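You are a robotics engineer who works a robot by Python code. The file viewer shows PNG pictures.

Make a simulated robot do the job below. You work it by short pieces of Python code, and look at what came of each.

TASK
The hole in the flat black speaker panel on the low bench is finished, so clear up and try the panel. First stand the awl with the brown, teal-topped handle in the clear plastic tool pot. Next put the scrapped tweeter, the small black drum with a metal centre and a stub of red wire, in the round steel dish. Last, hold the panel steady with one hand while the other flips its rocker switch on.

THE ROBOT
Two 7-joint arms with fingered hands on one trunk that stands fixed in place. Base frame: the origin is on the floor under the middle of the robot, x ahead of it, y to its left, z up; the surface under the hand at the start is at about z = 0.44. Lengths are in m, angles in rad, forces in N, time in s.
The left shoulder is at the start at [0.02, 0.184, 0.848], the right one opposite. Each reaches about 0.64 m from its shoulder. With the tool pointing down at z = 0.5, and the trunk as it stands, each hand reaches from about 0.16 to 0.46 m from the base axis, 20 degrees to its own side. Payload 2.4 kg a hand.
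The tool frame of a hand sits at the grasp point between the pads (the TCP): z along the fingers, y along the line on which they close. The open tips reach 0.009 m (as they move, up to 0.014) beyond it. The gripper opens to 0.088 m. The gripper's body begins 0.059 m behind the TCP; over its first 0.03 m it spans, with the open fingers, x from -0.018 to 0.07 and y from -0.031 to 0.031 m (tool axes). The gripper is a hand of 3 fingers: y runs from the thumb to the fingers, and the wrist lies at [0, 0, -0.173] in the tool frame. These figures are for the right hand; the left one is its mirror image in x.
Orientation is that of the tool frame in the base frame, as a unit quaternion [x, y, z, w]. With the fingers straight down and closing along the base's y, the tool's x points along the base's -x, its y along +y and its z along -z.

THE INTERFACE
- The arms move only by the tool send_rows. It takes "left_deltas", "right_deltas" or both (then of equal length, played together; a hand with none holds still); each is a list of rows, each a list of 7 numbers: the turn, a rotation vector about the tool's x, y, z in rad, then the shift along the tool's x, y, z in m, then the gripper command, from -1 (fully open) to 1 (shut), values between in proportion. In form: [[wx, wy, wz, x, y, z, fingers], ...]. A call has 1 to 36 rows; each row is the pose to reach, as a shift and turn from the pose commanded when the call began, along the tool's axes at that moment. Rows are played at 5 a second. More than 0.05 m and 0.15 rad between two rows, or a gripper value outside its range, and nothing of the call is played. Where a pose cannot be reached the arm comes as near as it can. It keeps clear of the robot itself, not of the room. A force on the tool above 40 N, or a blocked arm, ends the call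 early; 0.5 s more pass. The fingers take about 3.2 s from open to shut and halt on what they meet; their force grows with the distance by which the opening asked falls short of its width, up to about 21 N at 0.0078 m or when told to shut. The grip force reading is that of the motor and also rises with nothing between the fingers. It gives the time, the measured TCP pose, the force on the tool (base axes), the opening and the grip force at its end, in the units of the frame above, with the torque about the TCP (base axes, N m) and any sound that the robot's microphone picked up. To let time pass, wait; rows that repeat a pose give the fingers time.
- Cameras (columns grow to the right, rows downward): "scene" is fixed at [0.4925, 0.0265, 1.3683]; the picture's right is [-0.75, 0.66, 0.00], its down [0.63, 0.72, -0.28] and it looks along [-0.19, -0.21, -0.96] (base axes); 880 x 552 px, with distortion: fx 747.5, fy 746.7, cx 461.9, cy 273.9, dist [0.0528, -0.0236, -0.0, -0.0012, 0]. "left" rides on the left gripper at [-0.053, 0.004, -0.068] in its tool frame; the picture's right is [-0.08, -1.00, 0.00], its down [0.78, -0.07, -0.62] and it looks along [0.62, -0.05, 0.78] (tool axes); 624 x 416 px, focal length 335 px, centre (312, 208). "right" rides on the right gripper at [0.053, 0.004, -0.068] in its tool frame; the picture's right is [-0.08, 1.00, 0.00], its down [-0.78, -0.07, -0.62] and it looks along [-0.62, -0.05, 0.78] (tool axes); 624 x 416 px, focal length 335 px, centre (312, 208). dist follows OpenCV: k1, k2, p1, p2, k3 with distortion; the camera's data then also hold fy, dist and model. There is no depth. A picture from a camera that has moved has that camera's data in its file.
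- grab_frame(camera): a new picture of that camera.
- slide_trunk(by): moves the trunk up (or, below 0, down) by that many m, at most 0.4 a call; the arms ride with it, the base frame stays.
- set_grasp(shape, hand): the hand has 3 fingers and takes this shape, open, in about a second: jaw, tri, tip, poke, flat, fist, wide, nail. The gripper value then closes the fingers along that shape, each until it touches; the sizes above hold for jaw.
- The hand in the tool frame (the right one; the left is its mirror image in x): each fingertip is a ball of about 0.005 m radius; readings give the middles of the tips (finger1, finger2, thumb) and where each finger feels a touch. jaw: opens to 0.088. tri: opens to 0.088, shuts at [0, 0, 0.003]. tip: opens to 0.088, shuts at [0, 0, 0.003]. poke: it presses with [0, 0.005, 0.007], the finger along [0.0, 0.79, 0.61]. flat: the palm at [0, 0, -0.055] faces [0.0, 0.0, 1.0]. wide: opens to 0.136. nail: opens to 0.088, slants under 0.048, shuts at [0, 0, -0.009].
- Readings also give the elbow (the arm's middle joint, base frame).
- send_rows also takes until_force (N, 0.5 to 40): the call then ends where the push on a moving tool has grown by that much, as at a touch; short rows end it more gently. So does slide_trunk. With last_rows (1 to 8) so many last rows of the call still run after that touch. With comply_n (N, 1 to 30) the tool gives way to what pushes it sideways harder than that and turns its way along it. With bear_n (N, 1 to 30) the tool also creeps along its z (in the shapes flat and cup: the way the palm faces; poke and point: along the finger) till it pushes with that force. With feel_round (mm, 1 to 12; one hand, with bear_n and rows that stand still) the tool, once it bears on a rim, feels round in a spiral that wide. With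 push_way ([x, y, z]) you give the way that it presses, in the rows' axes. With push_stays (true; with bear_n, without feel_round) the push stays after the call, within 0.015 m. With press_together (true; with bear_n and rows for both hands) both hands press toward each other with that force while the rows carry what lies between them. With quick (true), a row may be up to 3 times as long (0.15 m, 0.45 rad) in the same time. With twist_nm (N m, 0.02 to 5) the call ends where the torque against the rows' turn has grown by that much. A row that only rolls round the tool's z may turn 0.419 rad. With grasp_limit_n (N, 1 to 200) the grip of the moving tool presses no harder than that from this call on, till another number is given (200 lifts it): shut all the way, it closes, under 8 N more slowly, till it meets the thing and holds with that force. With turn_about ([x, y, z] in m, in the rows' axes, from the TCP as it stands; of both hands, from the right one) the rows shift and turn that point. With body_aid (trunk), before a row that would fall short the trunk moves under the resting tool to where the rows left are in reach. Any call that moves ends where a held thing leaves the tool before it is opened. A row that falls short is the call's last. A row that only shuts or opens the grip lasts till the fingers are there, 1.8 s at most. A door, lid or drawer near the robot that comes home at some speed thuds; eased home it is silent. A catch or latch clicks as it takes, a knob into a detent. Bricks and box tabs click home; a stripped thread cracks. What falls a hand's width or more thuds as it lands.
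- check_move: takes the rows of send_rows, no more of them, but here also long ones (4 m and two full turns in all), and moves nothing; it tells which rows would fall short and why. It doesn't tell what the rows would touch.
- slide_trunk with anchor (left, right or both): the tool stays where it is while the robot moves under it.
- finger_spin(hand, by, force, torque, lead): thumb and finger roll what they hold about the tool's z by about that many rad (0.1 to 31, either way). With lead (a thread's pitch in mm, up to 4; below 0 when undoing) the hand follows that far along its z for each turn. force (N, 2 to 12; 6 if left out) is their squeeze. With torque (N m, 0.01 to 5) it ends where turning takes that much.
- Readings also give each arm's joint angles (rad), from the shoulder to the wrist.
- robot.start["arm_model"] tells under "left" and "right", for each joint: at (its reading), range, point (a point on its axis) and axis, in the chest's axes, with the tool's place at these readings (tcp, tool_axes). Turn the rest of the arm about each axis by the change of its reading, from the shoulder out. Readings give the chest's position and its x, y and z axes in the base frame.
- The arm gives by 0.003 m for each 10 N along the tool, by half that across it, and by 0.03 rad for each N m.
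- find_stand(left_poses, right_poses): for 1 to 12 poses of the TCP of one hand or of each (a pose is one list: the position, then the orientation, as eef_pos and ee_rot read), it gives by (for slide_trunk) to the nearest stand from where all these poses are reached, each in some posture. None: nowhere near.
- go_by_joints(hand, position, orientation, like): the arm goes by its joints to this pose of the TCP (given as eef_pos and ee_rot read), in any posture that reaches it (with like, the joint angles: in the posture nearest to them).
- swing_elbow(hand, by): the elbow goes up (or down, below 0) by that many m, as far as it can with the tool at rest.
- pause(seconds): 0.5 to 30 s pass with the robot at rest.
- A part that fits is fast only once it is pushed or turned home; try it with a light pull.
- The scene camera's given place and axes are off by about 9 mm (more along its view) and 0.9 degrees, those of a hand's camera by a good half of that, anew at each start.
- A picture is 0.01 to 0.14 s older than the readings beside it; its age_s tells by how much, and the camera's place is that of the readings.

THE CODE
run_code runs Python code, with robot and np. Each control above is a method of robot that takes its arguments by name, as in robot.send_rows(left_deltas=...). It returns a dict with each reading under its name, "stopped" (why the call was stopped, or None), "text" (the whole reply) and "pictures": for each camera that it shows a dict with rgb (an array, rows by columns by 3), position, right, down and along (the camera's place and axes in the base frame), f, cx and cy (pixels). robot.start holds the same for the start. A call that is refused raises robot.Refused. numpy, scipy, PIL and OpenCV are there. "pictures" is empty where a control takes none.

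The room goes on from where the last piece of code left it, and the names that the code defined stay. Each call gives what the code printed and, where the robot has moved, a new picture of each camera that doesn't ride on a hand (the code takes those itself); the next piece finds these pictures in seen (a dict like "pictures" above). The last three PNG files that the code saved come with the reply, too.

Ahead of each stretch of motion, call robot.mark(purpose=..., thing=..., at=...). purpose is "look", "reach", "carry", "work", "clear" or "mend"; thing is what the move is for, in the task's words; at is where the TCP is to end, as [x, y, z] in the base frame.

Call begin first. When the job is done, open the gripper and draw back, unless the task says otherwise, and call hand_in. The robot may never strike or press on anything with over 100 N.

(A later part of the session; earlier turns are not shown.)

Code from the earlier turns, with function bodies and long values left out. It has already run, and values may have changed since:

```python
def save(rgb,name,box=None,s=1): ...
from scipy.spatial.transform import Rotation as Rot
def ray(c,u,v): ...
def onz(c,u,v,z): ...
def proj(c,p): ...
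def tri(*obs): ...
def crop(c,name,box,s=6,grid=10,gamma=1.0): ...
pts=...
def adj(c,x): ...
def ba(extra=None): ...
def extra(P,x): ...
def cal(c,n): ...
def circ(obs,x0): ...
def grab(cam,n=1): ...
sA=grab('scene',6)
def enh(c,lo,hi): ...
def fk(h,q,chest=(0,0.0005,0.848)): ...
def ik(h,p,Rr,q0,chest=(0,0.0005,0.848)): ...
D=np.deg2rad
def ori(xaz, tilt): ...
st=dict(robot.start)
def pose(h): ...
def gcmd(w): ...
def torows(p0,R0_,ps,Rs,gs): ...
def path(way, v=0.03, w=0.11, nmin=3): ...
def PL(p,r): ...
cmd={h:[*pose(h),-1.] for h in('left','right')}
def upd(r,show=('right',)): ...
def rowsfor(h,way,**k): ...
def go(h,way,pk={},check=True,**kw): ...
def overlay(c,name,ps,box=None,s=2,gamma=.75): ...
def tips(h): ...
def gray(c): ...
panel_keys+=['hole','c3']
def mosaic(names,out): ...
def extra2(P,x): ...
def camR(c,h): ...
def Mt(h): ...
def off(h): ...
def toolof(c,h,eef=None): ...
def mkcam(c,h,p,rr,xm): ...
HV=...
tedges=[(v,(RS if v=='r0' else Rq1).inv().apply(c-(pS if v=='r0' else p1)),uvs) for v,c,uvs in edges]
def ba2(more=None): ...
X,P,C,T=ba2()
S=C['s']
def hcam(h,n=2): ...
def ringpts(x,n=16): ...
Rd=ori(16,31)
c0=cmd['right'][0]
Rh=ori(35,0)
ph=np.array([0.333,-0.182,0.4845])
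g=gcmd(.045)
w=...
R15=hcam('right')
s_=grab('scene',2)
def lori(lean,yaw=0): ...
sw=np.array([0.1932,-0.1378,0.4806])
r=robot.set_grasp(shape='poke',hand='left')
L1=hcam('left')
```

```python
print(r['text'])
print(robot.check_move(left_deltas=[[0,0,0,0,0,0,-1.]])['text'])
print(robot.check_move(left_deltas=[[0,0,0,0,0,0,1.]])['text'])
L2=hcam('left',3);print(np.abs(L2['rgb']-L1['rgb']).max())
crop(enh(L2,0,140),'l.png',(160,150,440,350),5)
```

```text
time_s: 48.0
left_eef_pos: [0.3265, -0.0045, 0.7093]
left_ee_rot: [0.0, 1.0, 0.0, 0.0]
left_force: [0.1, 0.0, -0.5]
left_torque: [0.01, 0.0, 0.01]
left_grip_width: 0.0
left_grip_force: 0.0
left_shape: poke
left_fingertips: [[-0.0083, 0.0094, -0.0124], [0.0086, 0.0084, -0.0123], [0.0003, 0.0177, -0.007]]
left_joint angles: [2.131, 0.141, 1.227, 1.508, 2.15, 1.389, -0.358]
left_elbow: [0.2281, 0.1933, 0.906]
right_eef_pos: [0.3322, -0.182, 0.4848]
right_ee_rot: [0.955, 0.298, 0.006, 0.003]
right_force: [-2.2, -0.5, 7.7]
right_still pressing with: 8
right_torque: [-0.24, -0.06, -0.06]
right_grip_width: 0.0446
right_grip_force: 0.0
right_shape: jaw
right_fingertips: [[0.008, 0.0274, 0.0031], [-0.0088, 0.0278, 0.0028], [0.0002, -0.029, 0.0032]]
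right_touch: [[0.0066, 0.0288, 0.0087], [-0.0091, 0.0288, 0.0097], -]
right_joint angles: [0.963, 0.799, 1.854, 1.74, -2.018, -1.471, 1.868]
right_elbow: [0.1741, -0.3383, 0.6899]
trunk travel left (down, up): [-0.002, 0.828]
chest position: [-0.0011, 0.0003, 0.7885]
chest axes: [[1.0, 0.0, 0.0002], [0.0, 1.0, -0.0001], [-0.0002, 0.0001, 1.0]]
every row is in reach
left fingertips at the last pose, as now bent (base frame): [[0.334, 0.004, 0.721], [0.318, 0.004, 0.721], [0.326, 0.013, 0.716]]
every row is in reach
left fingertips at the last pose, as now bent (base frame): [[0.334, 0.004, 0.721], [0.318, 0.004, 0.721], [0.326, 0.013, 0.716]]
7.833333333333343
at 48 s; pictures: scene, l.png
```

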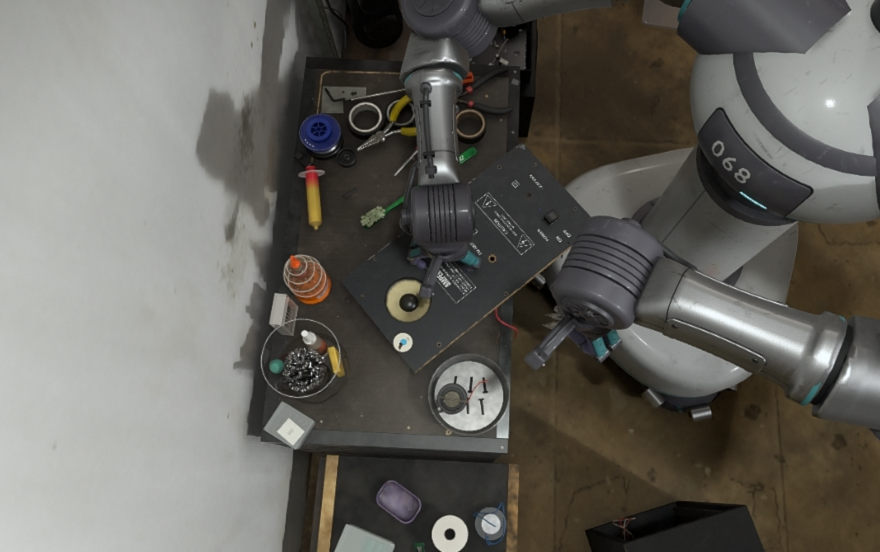

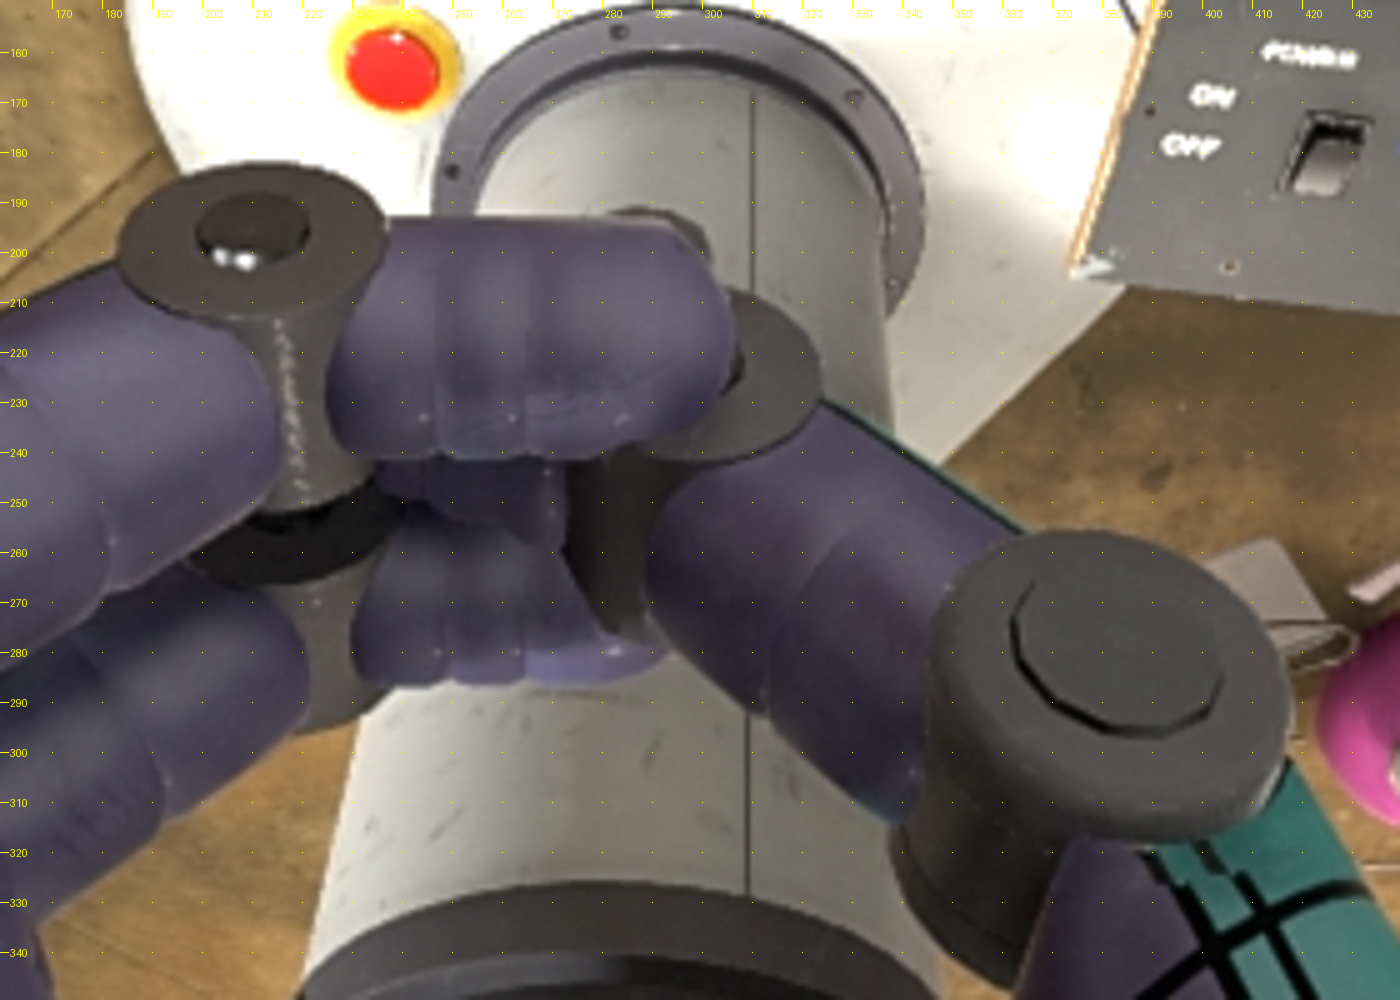

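```python
cmd['left']=[*pose('left'),-1.]
Rl=lori(25,0);pl=sw+[0,0,0.0055]-Rl.apply([0,0.0007,0.0036])
robot.mark(purpose='reach',thing='rocker switch of the panel',at=[float(a) for a in pl])
r=go('left',[(pl+[0.012,0.012,0.065],Rl,-1.),(pl+[0,-0.003,0.035],Rl,-1.)],pk=dict(v=.025));upd(r,('right',))
L3=hcam('left');overlay(L3,'l.png',[*tips('left'),sw]+[P[k] for k in panel_keys if (P[k]-L3['position'])@L3['along']>0.01])
```

```text
t 51.0 stopped: None
   left_eef_pos: [0.192, -0.1401, 0.5249]
   left_ee_rot: [0.001, 0.976, -0.217, 0.001]
   left_force: [-0.2, 0.4, -0.2]
   left_grip_width: 0.0
   left_grip_force: 0.1
   left_fingertips: [[-0.0077, 0.0068, -0.022], [0.0081, 0.0066, -0.0223], [0.0005, -0.0004, 0.003]]
   left_joint angles: [1.74, -0.251, 0.995, 1.827, 1.232, 0.567, 0.717]
   left_elbow: [0.2439, 0.1051, 0.8107]
   left joints allow a turn about the tool's z of: [4.014, -3.316]
   chest position: [-0.0013, 0.0003, 0.789]
   rows 13 err [-0.0012 -0.0002  0.0002] [-0.0012 -0.0024 -0.0015]
t 51.0 stopped: None
   right_eef_pos: [0.3322, -0.1818, 0.4847]
   right_ee_rot: [0.955, 0.298, 0.006, 0.003]
   right_force: [-2.9, -0.6, 9.0]
   right_still pressing with: 8
   right_grip_width: 0.0448
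   right_grip_force: 0.0
   right_fingertips: [[0.0079, 0.0274, 0.0047], [-0.0088, 0.0278, 0.0028], [0.0, -0.0273, 0.0036]]
   right_touch: [[0.0062, 0.0298, 0.0086], [-0.0091, 0.0292, 0.0096], -]
   right_joint angles: [0.963, 0.798, 1.854, 1.738, -2.018, -1.47, 1.868]
   right_elbow: [0.1741, -0.3383, 0.6899]
   left joints allow a turn about the tool's z of: [4.014, -3.316]
   chest position: [-0.0013, 0.0003, 0.789]
at 51 s; pictures: scene, l.png
```

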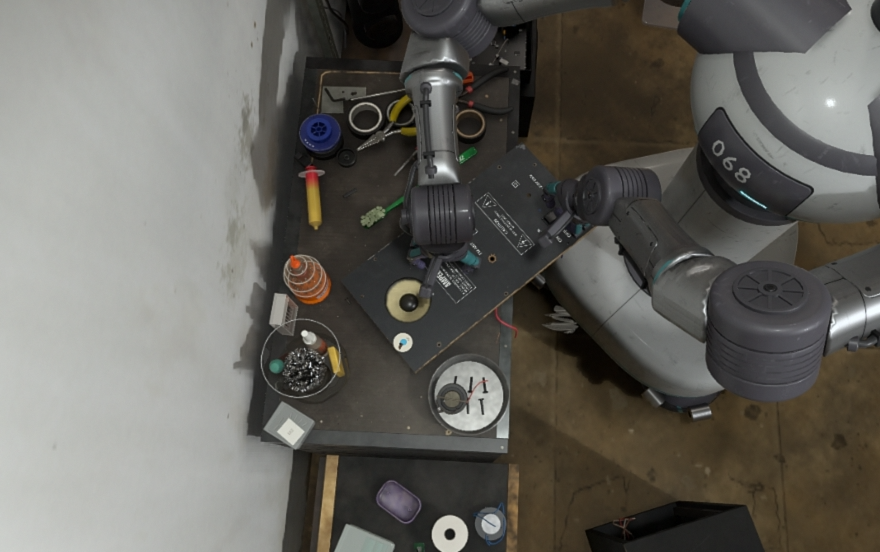

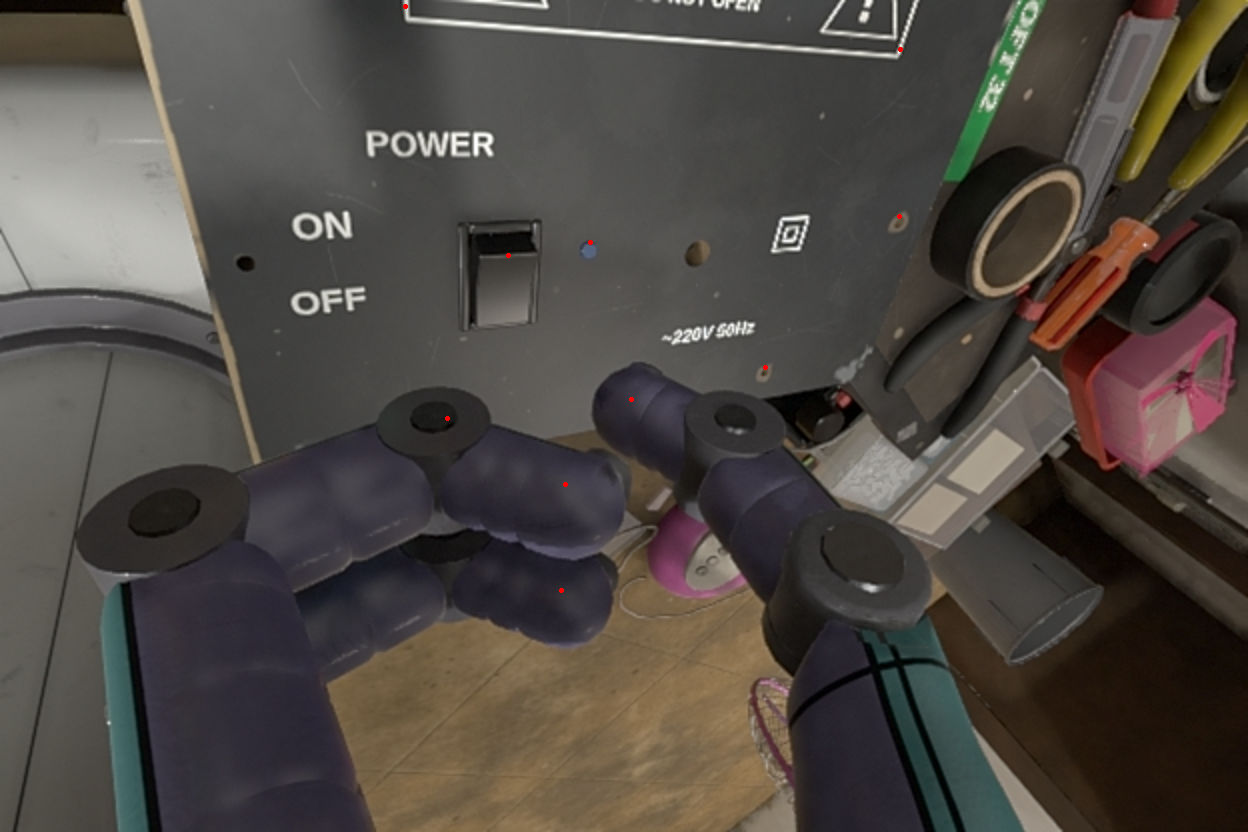

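```python
l3=grab('left',3)
crop(enh(l3,0,150),'l.png',(215,95,365,245),8)
HV['l3']=(l3,'left',*toolof(l3,'left',st['left_eef_pos']))
for k,uv in {'c4':(407,20),'c2':(897,56),'led':(589,249.5),'h1':(898,222),'h2':(764,373)}.items(): pts[k]['l3']=(uv[0]/2-.25,uv[1]/2-.25)
pts['h6']={'s':(528.6,194.5),'l0':(444.3,156.5),'r1':(50,105),'l3':(348.5,126.5)};panel_keys.append('h6')
pts['h10']={'s':(567.7,242.3),'l0':(380.7,145.5),'l3':(122.8,131.5)};panel_keys.append('h10')
pts['sq']={'s':(515.2,183.6),'l0':(463.8,156.7),'r1':(46.5,140),'l3':(395,116.5)};panel_keys.append('sq')
pts['w1']={'s':(549.5,221.8),'l0':(410,150.5),'r1':(100,35.3),'l3':(239,127.5)};pts['w2']={'s':(544.7,216),'l0':(418.3,151.3),'r1':(90,58),'l3':(267.5,126.5)}
tedges.append(('l3',np.array([0,0,0.0032]),[(319,182),(303.5,188),(296.3,203),(302,219)]))
X,P,C,T=ba2();S=C['s']
for k in('led','w1','w2','h10','c4'): print(k,P[k],proj(C['l3'],P[k])-pts[k]['l3'])
print(T['l3'][0],pose('left')[0],'thumb',T['l3'][0]+T['l3'][1].apply([0,0,.0032]),proj(C['l3'],T['l3'][0]+T['l3'][1].apply([0,0,.0032])))
for uv in((82,257),(216.5,210)):
    o,dd=ray(C['l3'],*uv);o=T['l3'][1].inv().apply(o-T['l3'][0]);dd=T['l3'][1].inv().apply(dd);q=o+dd*(-0.0145-o[0])/dd[0];print('knuckle',q,Rl.apply(q))
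print('low end',onz(C['l3'],251,162,.4775))
```

```text
cost 50.096218328269984 436
[[-0.0125  0.0039  0.0138  0.0016  0.0027 -0.017 ]
 [-0.0073  0.0008 -0.0055 -0.0018 -0.0019  0.0005]
 [-0.0098  0.0029 -0.0045  0.002  -0.0036 -0.0061]
 [ 0.0001  0.001   0.0007 -0.0003 -0.0004 -0.0002]
 [-0.0001 -0.0007 -0.0002  0.0004 -0.      0.0004]
 [-0.0005 -0.0009  0.0004  0.0005  0.0004  0.0009]
 [-0.     -0.0003 -0.0006 -0.0001 -0.0002 -0.0013]
 [ 0.0004  0.0009  0.0003 -0.0005 -0.0002  0.0005]
 [-0.0005 -0.0002  0.0002 -0.0002 -0.     -0.0003]
 [ 0.0001 -0.0003 -0.0001  0.0001  0.0002  0.0002]]
led [ 0.1915 -0.1546  0.4762] [0.2168 0.017 ]
w1 [ 0.1956 -0.1321  0.4822] [0.267  0.3841]
w2 [ 0.1951 -0.1419  0.4823] [ 0.1528 -0.1481]
h10 [ 0.1957 -0.0976  0.476 ] [0.0536 0.0353]
c4 [ 0.2288 -0.1252  0.4759] [-0.3418 -0.2535]
[ 0.1924 -0.1399  0.5265] [ 0.192  -0.1401  0.5249] thumb [ 0.1924 -0.1413  0.5236] [316.6456 203.2739]
knuckle [-0.0145  0.0366 -0.0325] [0.0145 0.0469 0.014 ]
knuckle [-0.0145  0.0198 -0.0196] [0.0145 0.0262 0.0094]
low end [ 0.1789 -0.137   0.4775]
at 51 s; pictures: l.png
```

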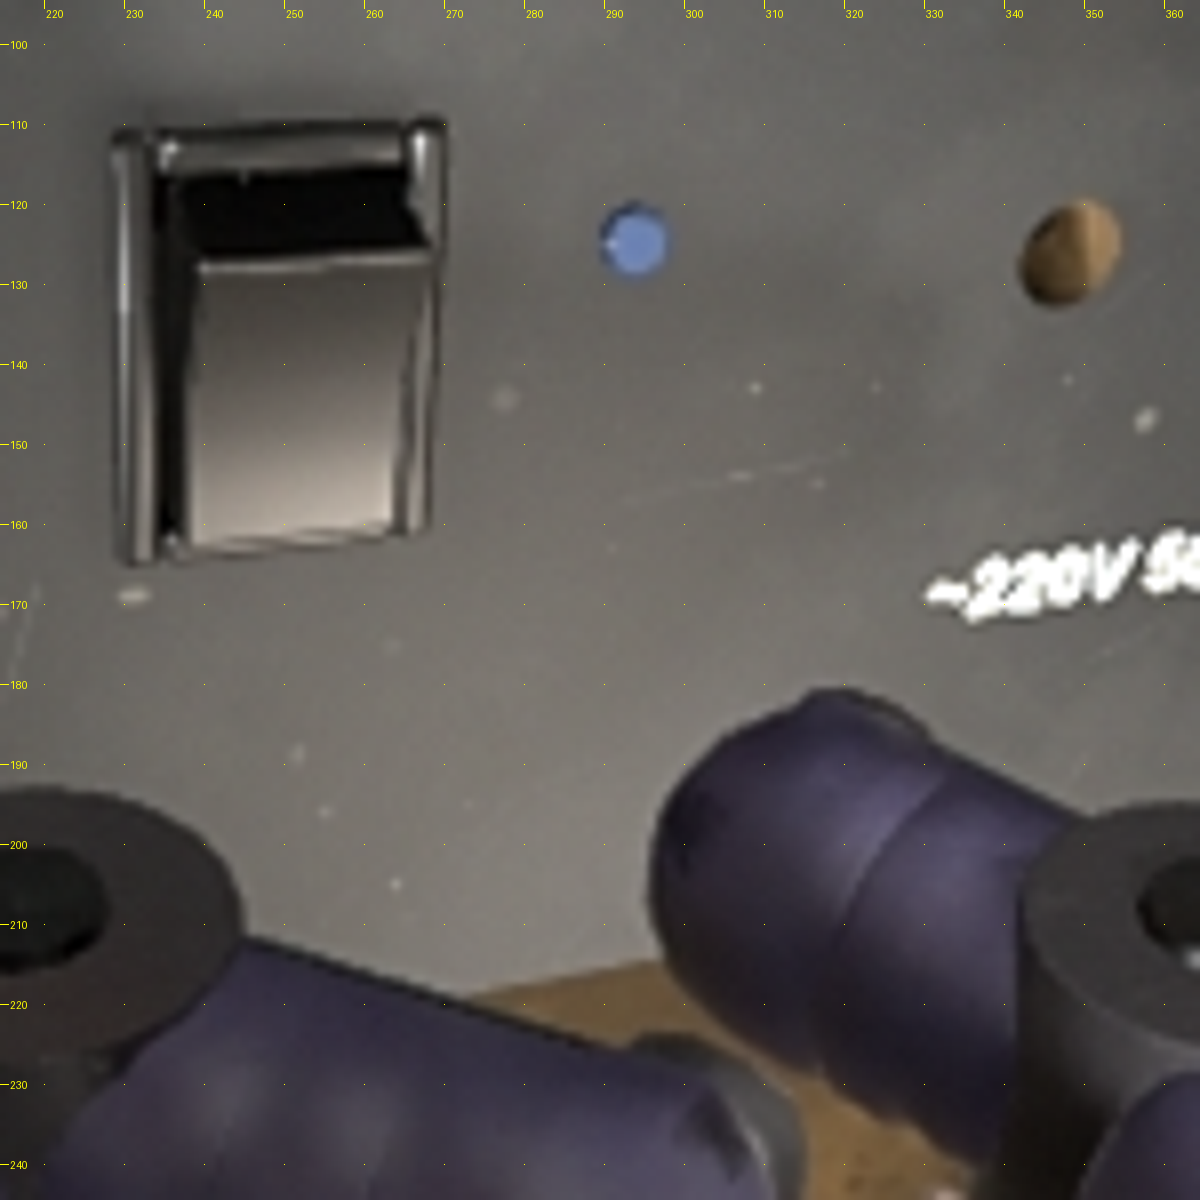

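```python
c0=cmd['left'][0].copy()
end=c0+[0.0012,0.0046,-0.0415]
robot.mark(purpose='work',thing='flip the rocker switch on',at=[float(a) for a in end])
dz=[.003,.008,.013,.018,.023,.027,.0305,.033,.035,.0365,.038,.0393,.0405,.0415]
ps=[c0+[0.0012*min(1,z/.025),0.0046*min(1,z/.025),-z] for z in dz]
r=robot.send_rows(left_deltas=torows(c0,Rl,ps,[Rl]*len(ps),[-1]*len(ps)),until_force=7);upd(r,('left','right'))
L4=hcam('left');overlay(L4,'l.png',[*tips('left'),P['w1'],P['w2']])
```

```text
t 54.7 stopped: stopped in row 14 (left hand): the force on the tool changed by as much as was asked; the commanded pose now lies on the row's line, as far along as the tool got
   left_eef_pos: [0.1937, -0.1357, 0.4868]
   left_ee_rot: [0.001, 0.976, -0.217, 0.002]
   left_force: [2.6, 0.5, 6.2]
   left_grip_width: 0.0
   left_grip_force: 0.1
   left_fingertips: [[-0.0077, 0.0068, -0.022], [0.0081, 0.0066, -0.0223], [0.0005, -0.0004, 0.003]]
   left_touch: [-, -, [0.0034, 0.0021, 0.0104]]
   left_joint angles: [1.567, -0.229, 0.946, 1.754, 1.094, 0.592, 0.703]
   left_elbow: [0.2489, 0.1095, 0.7746]
   right_eef_pos: [0.3313, -0.1803, 0.484]
   right_ee_rot: [0.954, 0.299, 0.006, 0.002]
   right_force: [-1.5, 2.0, 8.3]
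   right_still pressing with: 8
   right_grip_width: 0.0444
   right_grip_force: 0.1
   right_fingertips: [[0.008, 0.0272, 0.0038], [-0.0088, 0.027, 0.0041], [0.0, -0.0273, 0.0036]]
   right_touch: [[0.0045, 0.028, 0.0101], [-0.0103, 0.0276, 0.0093], -]
   right_joint angles: [0.965, 0.798, 1.85, 1.74, -2.018, -1.468, 1.868]
   right_elbow: [0.1753, -0.3388, 0.6881]
   left joints allow a turn about the tool's z of: [4.014, -3.491]
   chest position: [0.0007, -0.0004, 0.7896]
   heard: click
   stopped in row 14 (left hand): the force on the tool changed by as much as was asked; the commanded pose now lies on the row's line, as far along as the tool got
at 55 s; pictures: scene, l.png
```

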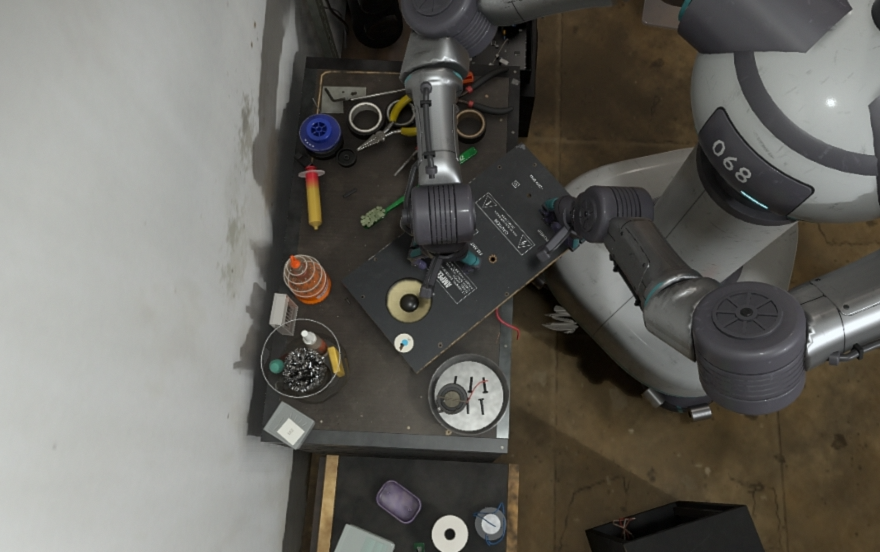

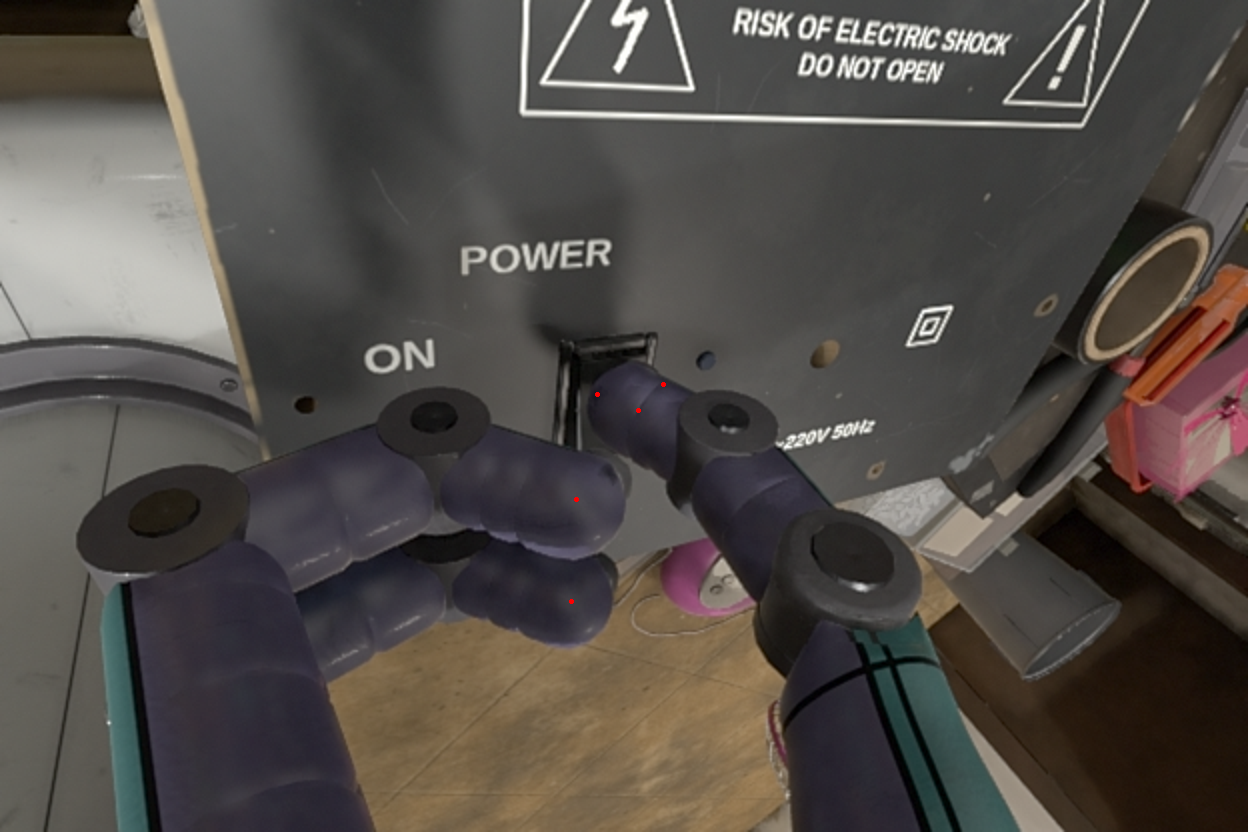

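```python
cmd['left']=[*pose('left'),-1.];c0=cmd['left'][0].copy()
robot.mark(purpose='clear',thing='rocker switch',at=[float(a) for a in c0+[0,0.002,0.04]])
r=go('left',[(c0+[0,0.002,0.04],Rl,-1.)],pk=dict(v=.015));upd(r,('right',))
L5=hcam('left',3);save(L5['rgb'],'l.png',None,2)
crop(l3,'t1.jpg',(215,95,315,185),6);crop(L5,'t2.jpg',(232,95,332,185),6);mosaic(['t1.jpg','t2.jpg'],'a.png')
```

```text
t 56.1 stopped: None
   left_eef_pos: [0.1931, -0.1329, 0.5253]
   left_ee_rot: [-0.002, 0.976, -0.216, -0.004]
   left_force: [-0.2, -0.8, 0.2]
   left_grip_width: 0.0
   left_grip_force: 0.1
   left_fingertips: [[-0.0077, 0.0068, -0.022], [0.0081, 0.0066, -0.0223], [0.0005, -0.0004, 0.003]]
   left_joint angles: [1.695, -0.19, 1.026, 1.85, 1.227, 0.614, 0.667]
   left_elbow: [0.251, 0.1151, 0.8038]
   left joints allow a turn about the tool's z of: [4.014, -3.491]
   chest position: [0.0008, -0.0007, 0.7896]
   rows 5 err [-0.0006  0.0008 -0.0015] [0.0007 0.0087 0.0022]
t 56.1 stopped: None
   right_eef_pos: [0.3316, -0.1812, 0.4848]
   right_ee_rot: [0.954, 0.299, 0.006, 0.001]
   right_force: [0.0, 0.5, 6.6]
   right_still pressing with: 8
   right_grip_width: 0.045
   right_grip_force: 0.0
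   right_fingertips: [[0.0079, 0.0282, 0.0028], [-0.0074, 0.0279, 0.0029], [0.0, -0.0273, 0.0036]]
   right_touch: [[0.0059, 0.0286, 0.0086], [-0.0092, 0.0287, 0.0083], -]
   right_joint angles: [0.965, 0.798, 1.848, 1.738, -2.016, -1.464, 1.868]
   right_elbow: [0.1753, -0.3388, 0.6881]
   left joints allow a turn about the tool's z of: [4.014, -3.491]
   chest position: [0.0008, -0.0007, 0.7896]
at 56 s; pictures: scene, l.png, a.png
```

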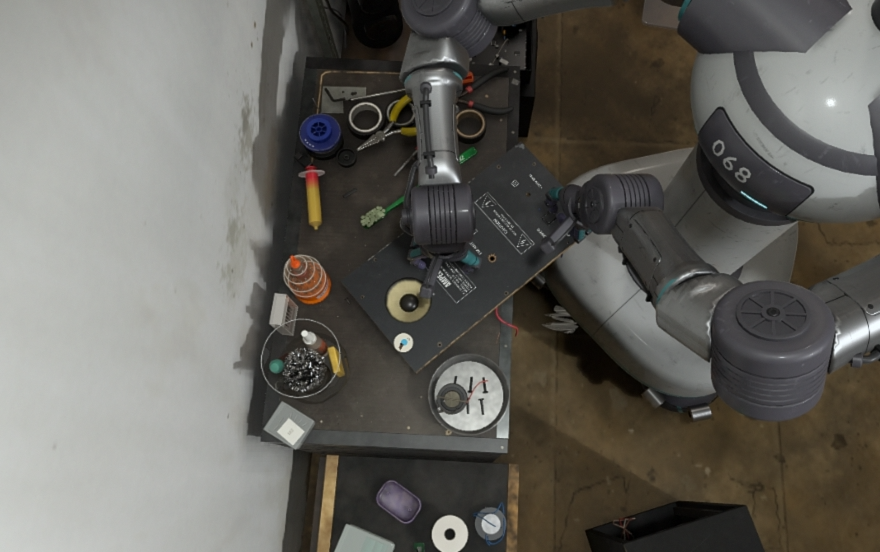

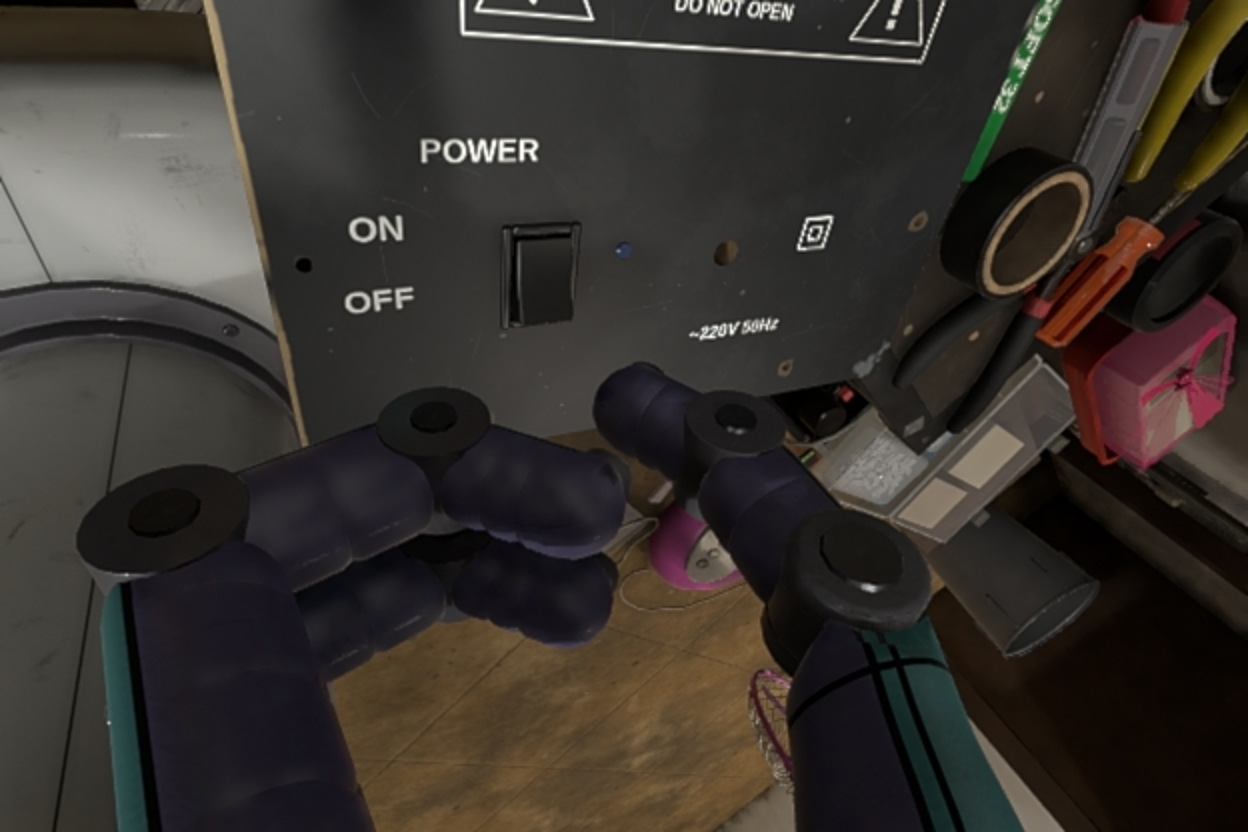

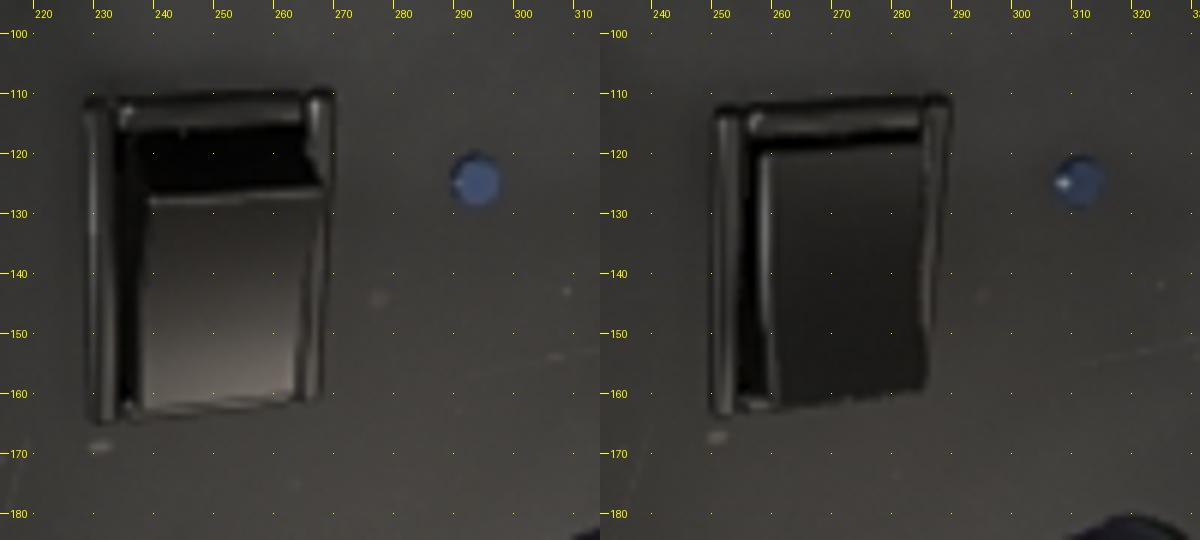

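```python
cmd['right']=[*pose('right'),g];cr=cmd['right'][0].copy();cl=cmd['left'][0].copy()
er=cr+[-0.02,-0.04,0.13];el=cl+[0.05,0.14,0.09]
s=np.array([.02,.07,.16,.29,.44,.59,.74,.87,.96,1.])
pr=[cr+(er-cr)*[t*t,t*t,t] for t in s];pl_=[cl+(el-cl)*t for t in s]
rr=torows(cr,cmd['right'][1],pr,[cmd['right'][1]]*len(s),[g,g]+list(np.linspace(g,-1,7)[1:])+[-1,-1])
ll=torows(cl,Rl,pl_,[Rl]*len(s),[-1]*len(s))
t=robot.check_move(left_deltas=ll,right_deltas=rr)['text'];print(t)
assert 'every row is in reach' in t
robot.mark(purpose='clear',thing='speaker panel',at=[float(a) for a in er])
r=robot.send_rows(left_deltas=ll,right_deltas=rr);upd(r,())
r=robot.set_grasp(shape='jaw',hand='left');upd(r,('left','right'))
sF=grab('scene',4)
save(np.clip(np.abs(sF['rgb']-sA['rgb'])*4,0,255),'b.png',(240,40,640,470),2)
crop(sF,'a.png',(240,130,620,460),3,grid=50,gamma=.8)
crop(enh(sA,20,130),'t1.jpg',(525,195,575,240),12);crop(enh(sF,20,130),'t2.jpg',(525,195,575,240),12);mosaic(['t1.jpg','t2.jpg'],'l.png')
```

```text
every row is in reach
left fingertips at the last pose, as now bent (base frame): [[0.252, 0.022, 0.632], [0.236, 0.022, 0.632], [0.244, 0.005, 0.613]]
right fingertips at the last pose, as now bent (base frame): [[0.335, -0.239, 0.607], [0.322, -0.248, 0.608], [0.296, -0.198, 0.608]]
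t 58.7 stopped: None
   left joints allow a turn about the tool's z of: [2.967, -3.84]
   right joints allow a turn about the tool's z of: [1.047, -4.887]
   chest position: [0.0003, 0.0005, 0.7889]
t 59.6 stopped: None
   left_eef_pos: [0.2444, 0.0067, 0.6146]
   left_ee_rot: [-0.002, 0.976, -0.216, -0.004]
   left_force: [0.4, 0.1, -0.1]
   left_grip_width: 0.0864
   left_grip_force: 0.0
   left_fingertips: [[-0.0086, 0.0462, 0.0035], [0.0084, 0.0456, 0.0045], [-0.0001, -0.0493, 0.0037]]
   left_joint angles: [2.051, 0.468, 0.984, 2.234, 1.714, 0.607, 0.035]
   left_elbow: [0.2247, 0.2746, 0.8816]
   right_eef_pos: [0.3126, -0.2228, 0.6096]
   right_ee_rot: [0.954, 0.299, 0.005, 0.0]
   right_force: [-0.8, -0.2, -0.3]
   right_grip_width: 0.088
   right_grip_force: 0.0
   right_fingertips: [[0.0081, 0.0505, 0.0036], [-0.0076, 0.0502, 0.0041], [-0.0001, -0.0502, 0.0028]]
   right_joint angles: [1.248, 1.049, 1.946, 2.0, -1.682, -1.712, 1.874]
   right_elbow: [0.1568, -0.3799, 0.7517]
   chest position: [0.0003, 0.0005, 0.7889]
at 60 s; pictures: scene, b.png, a.png, l.png
```

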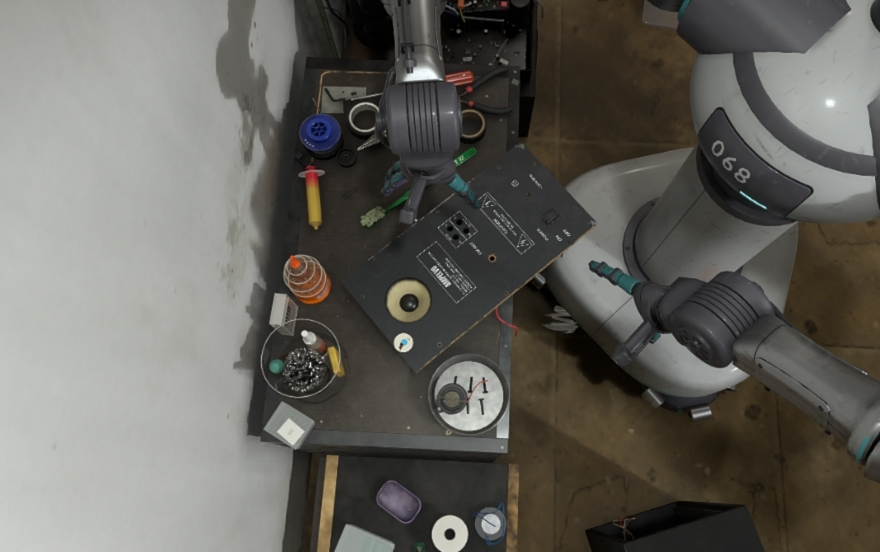

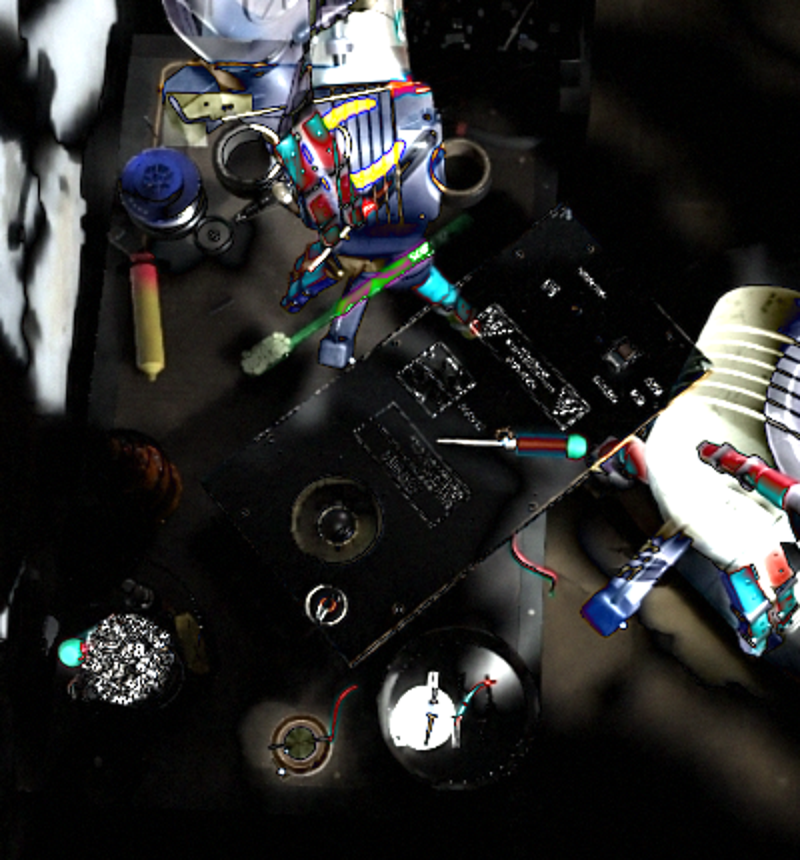

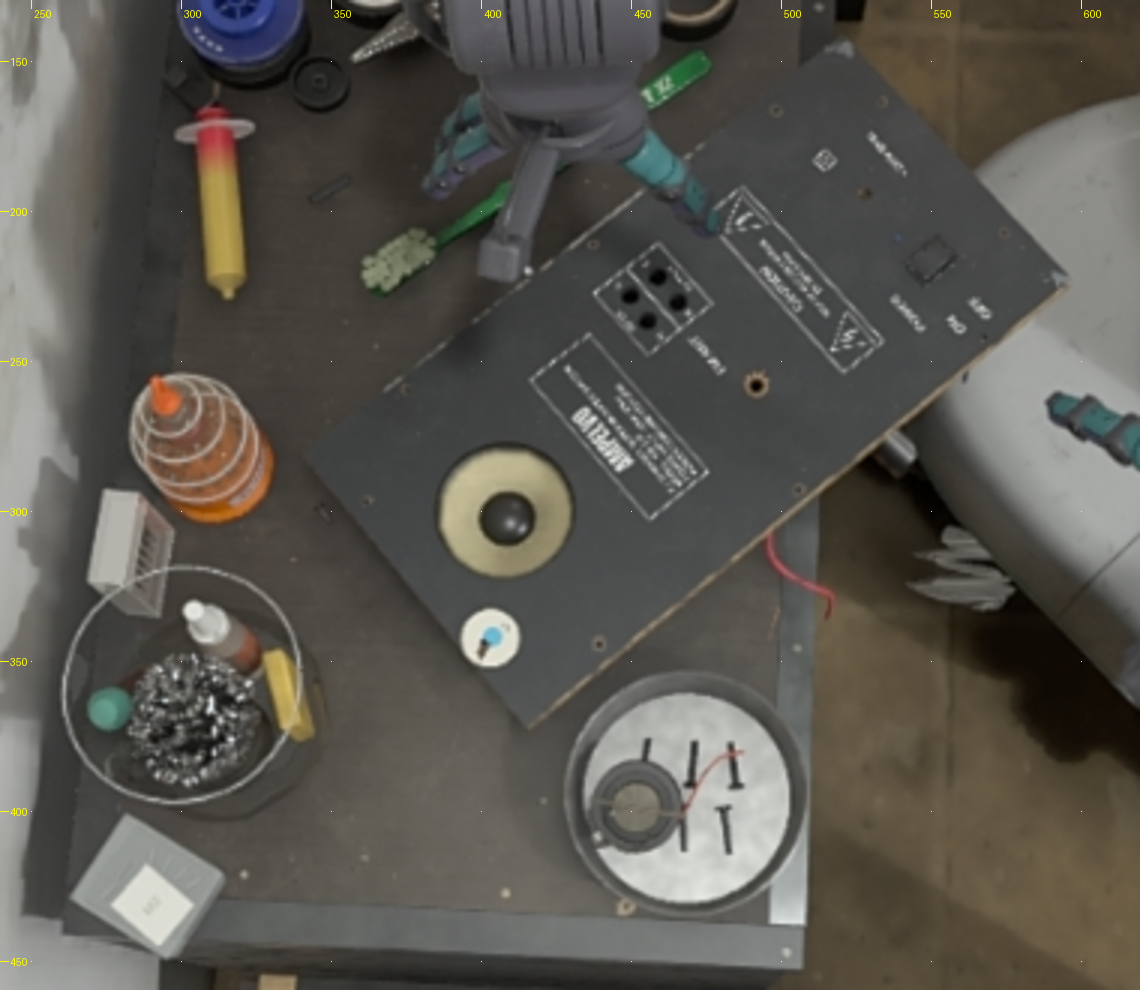

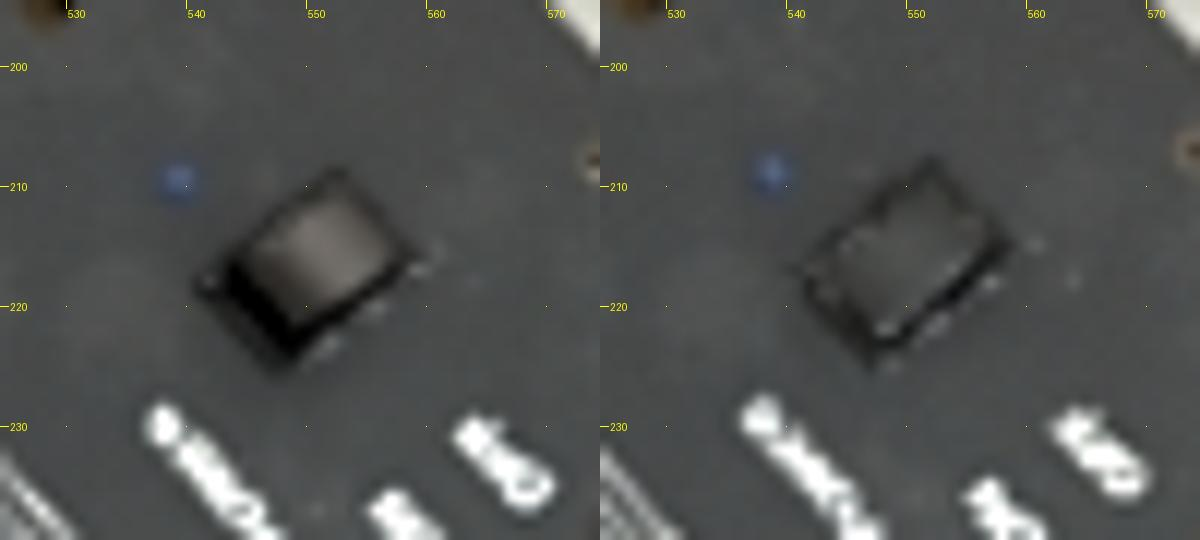

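Request:
hand_in()

```text
Handed in.
```

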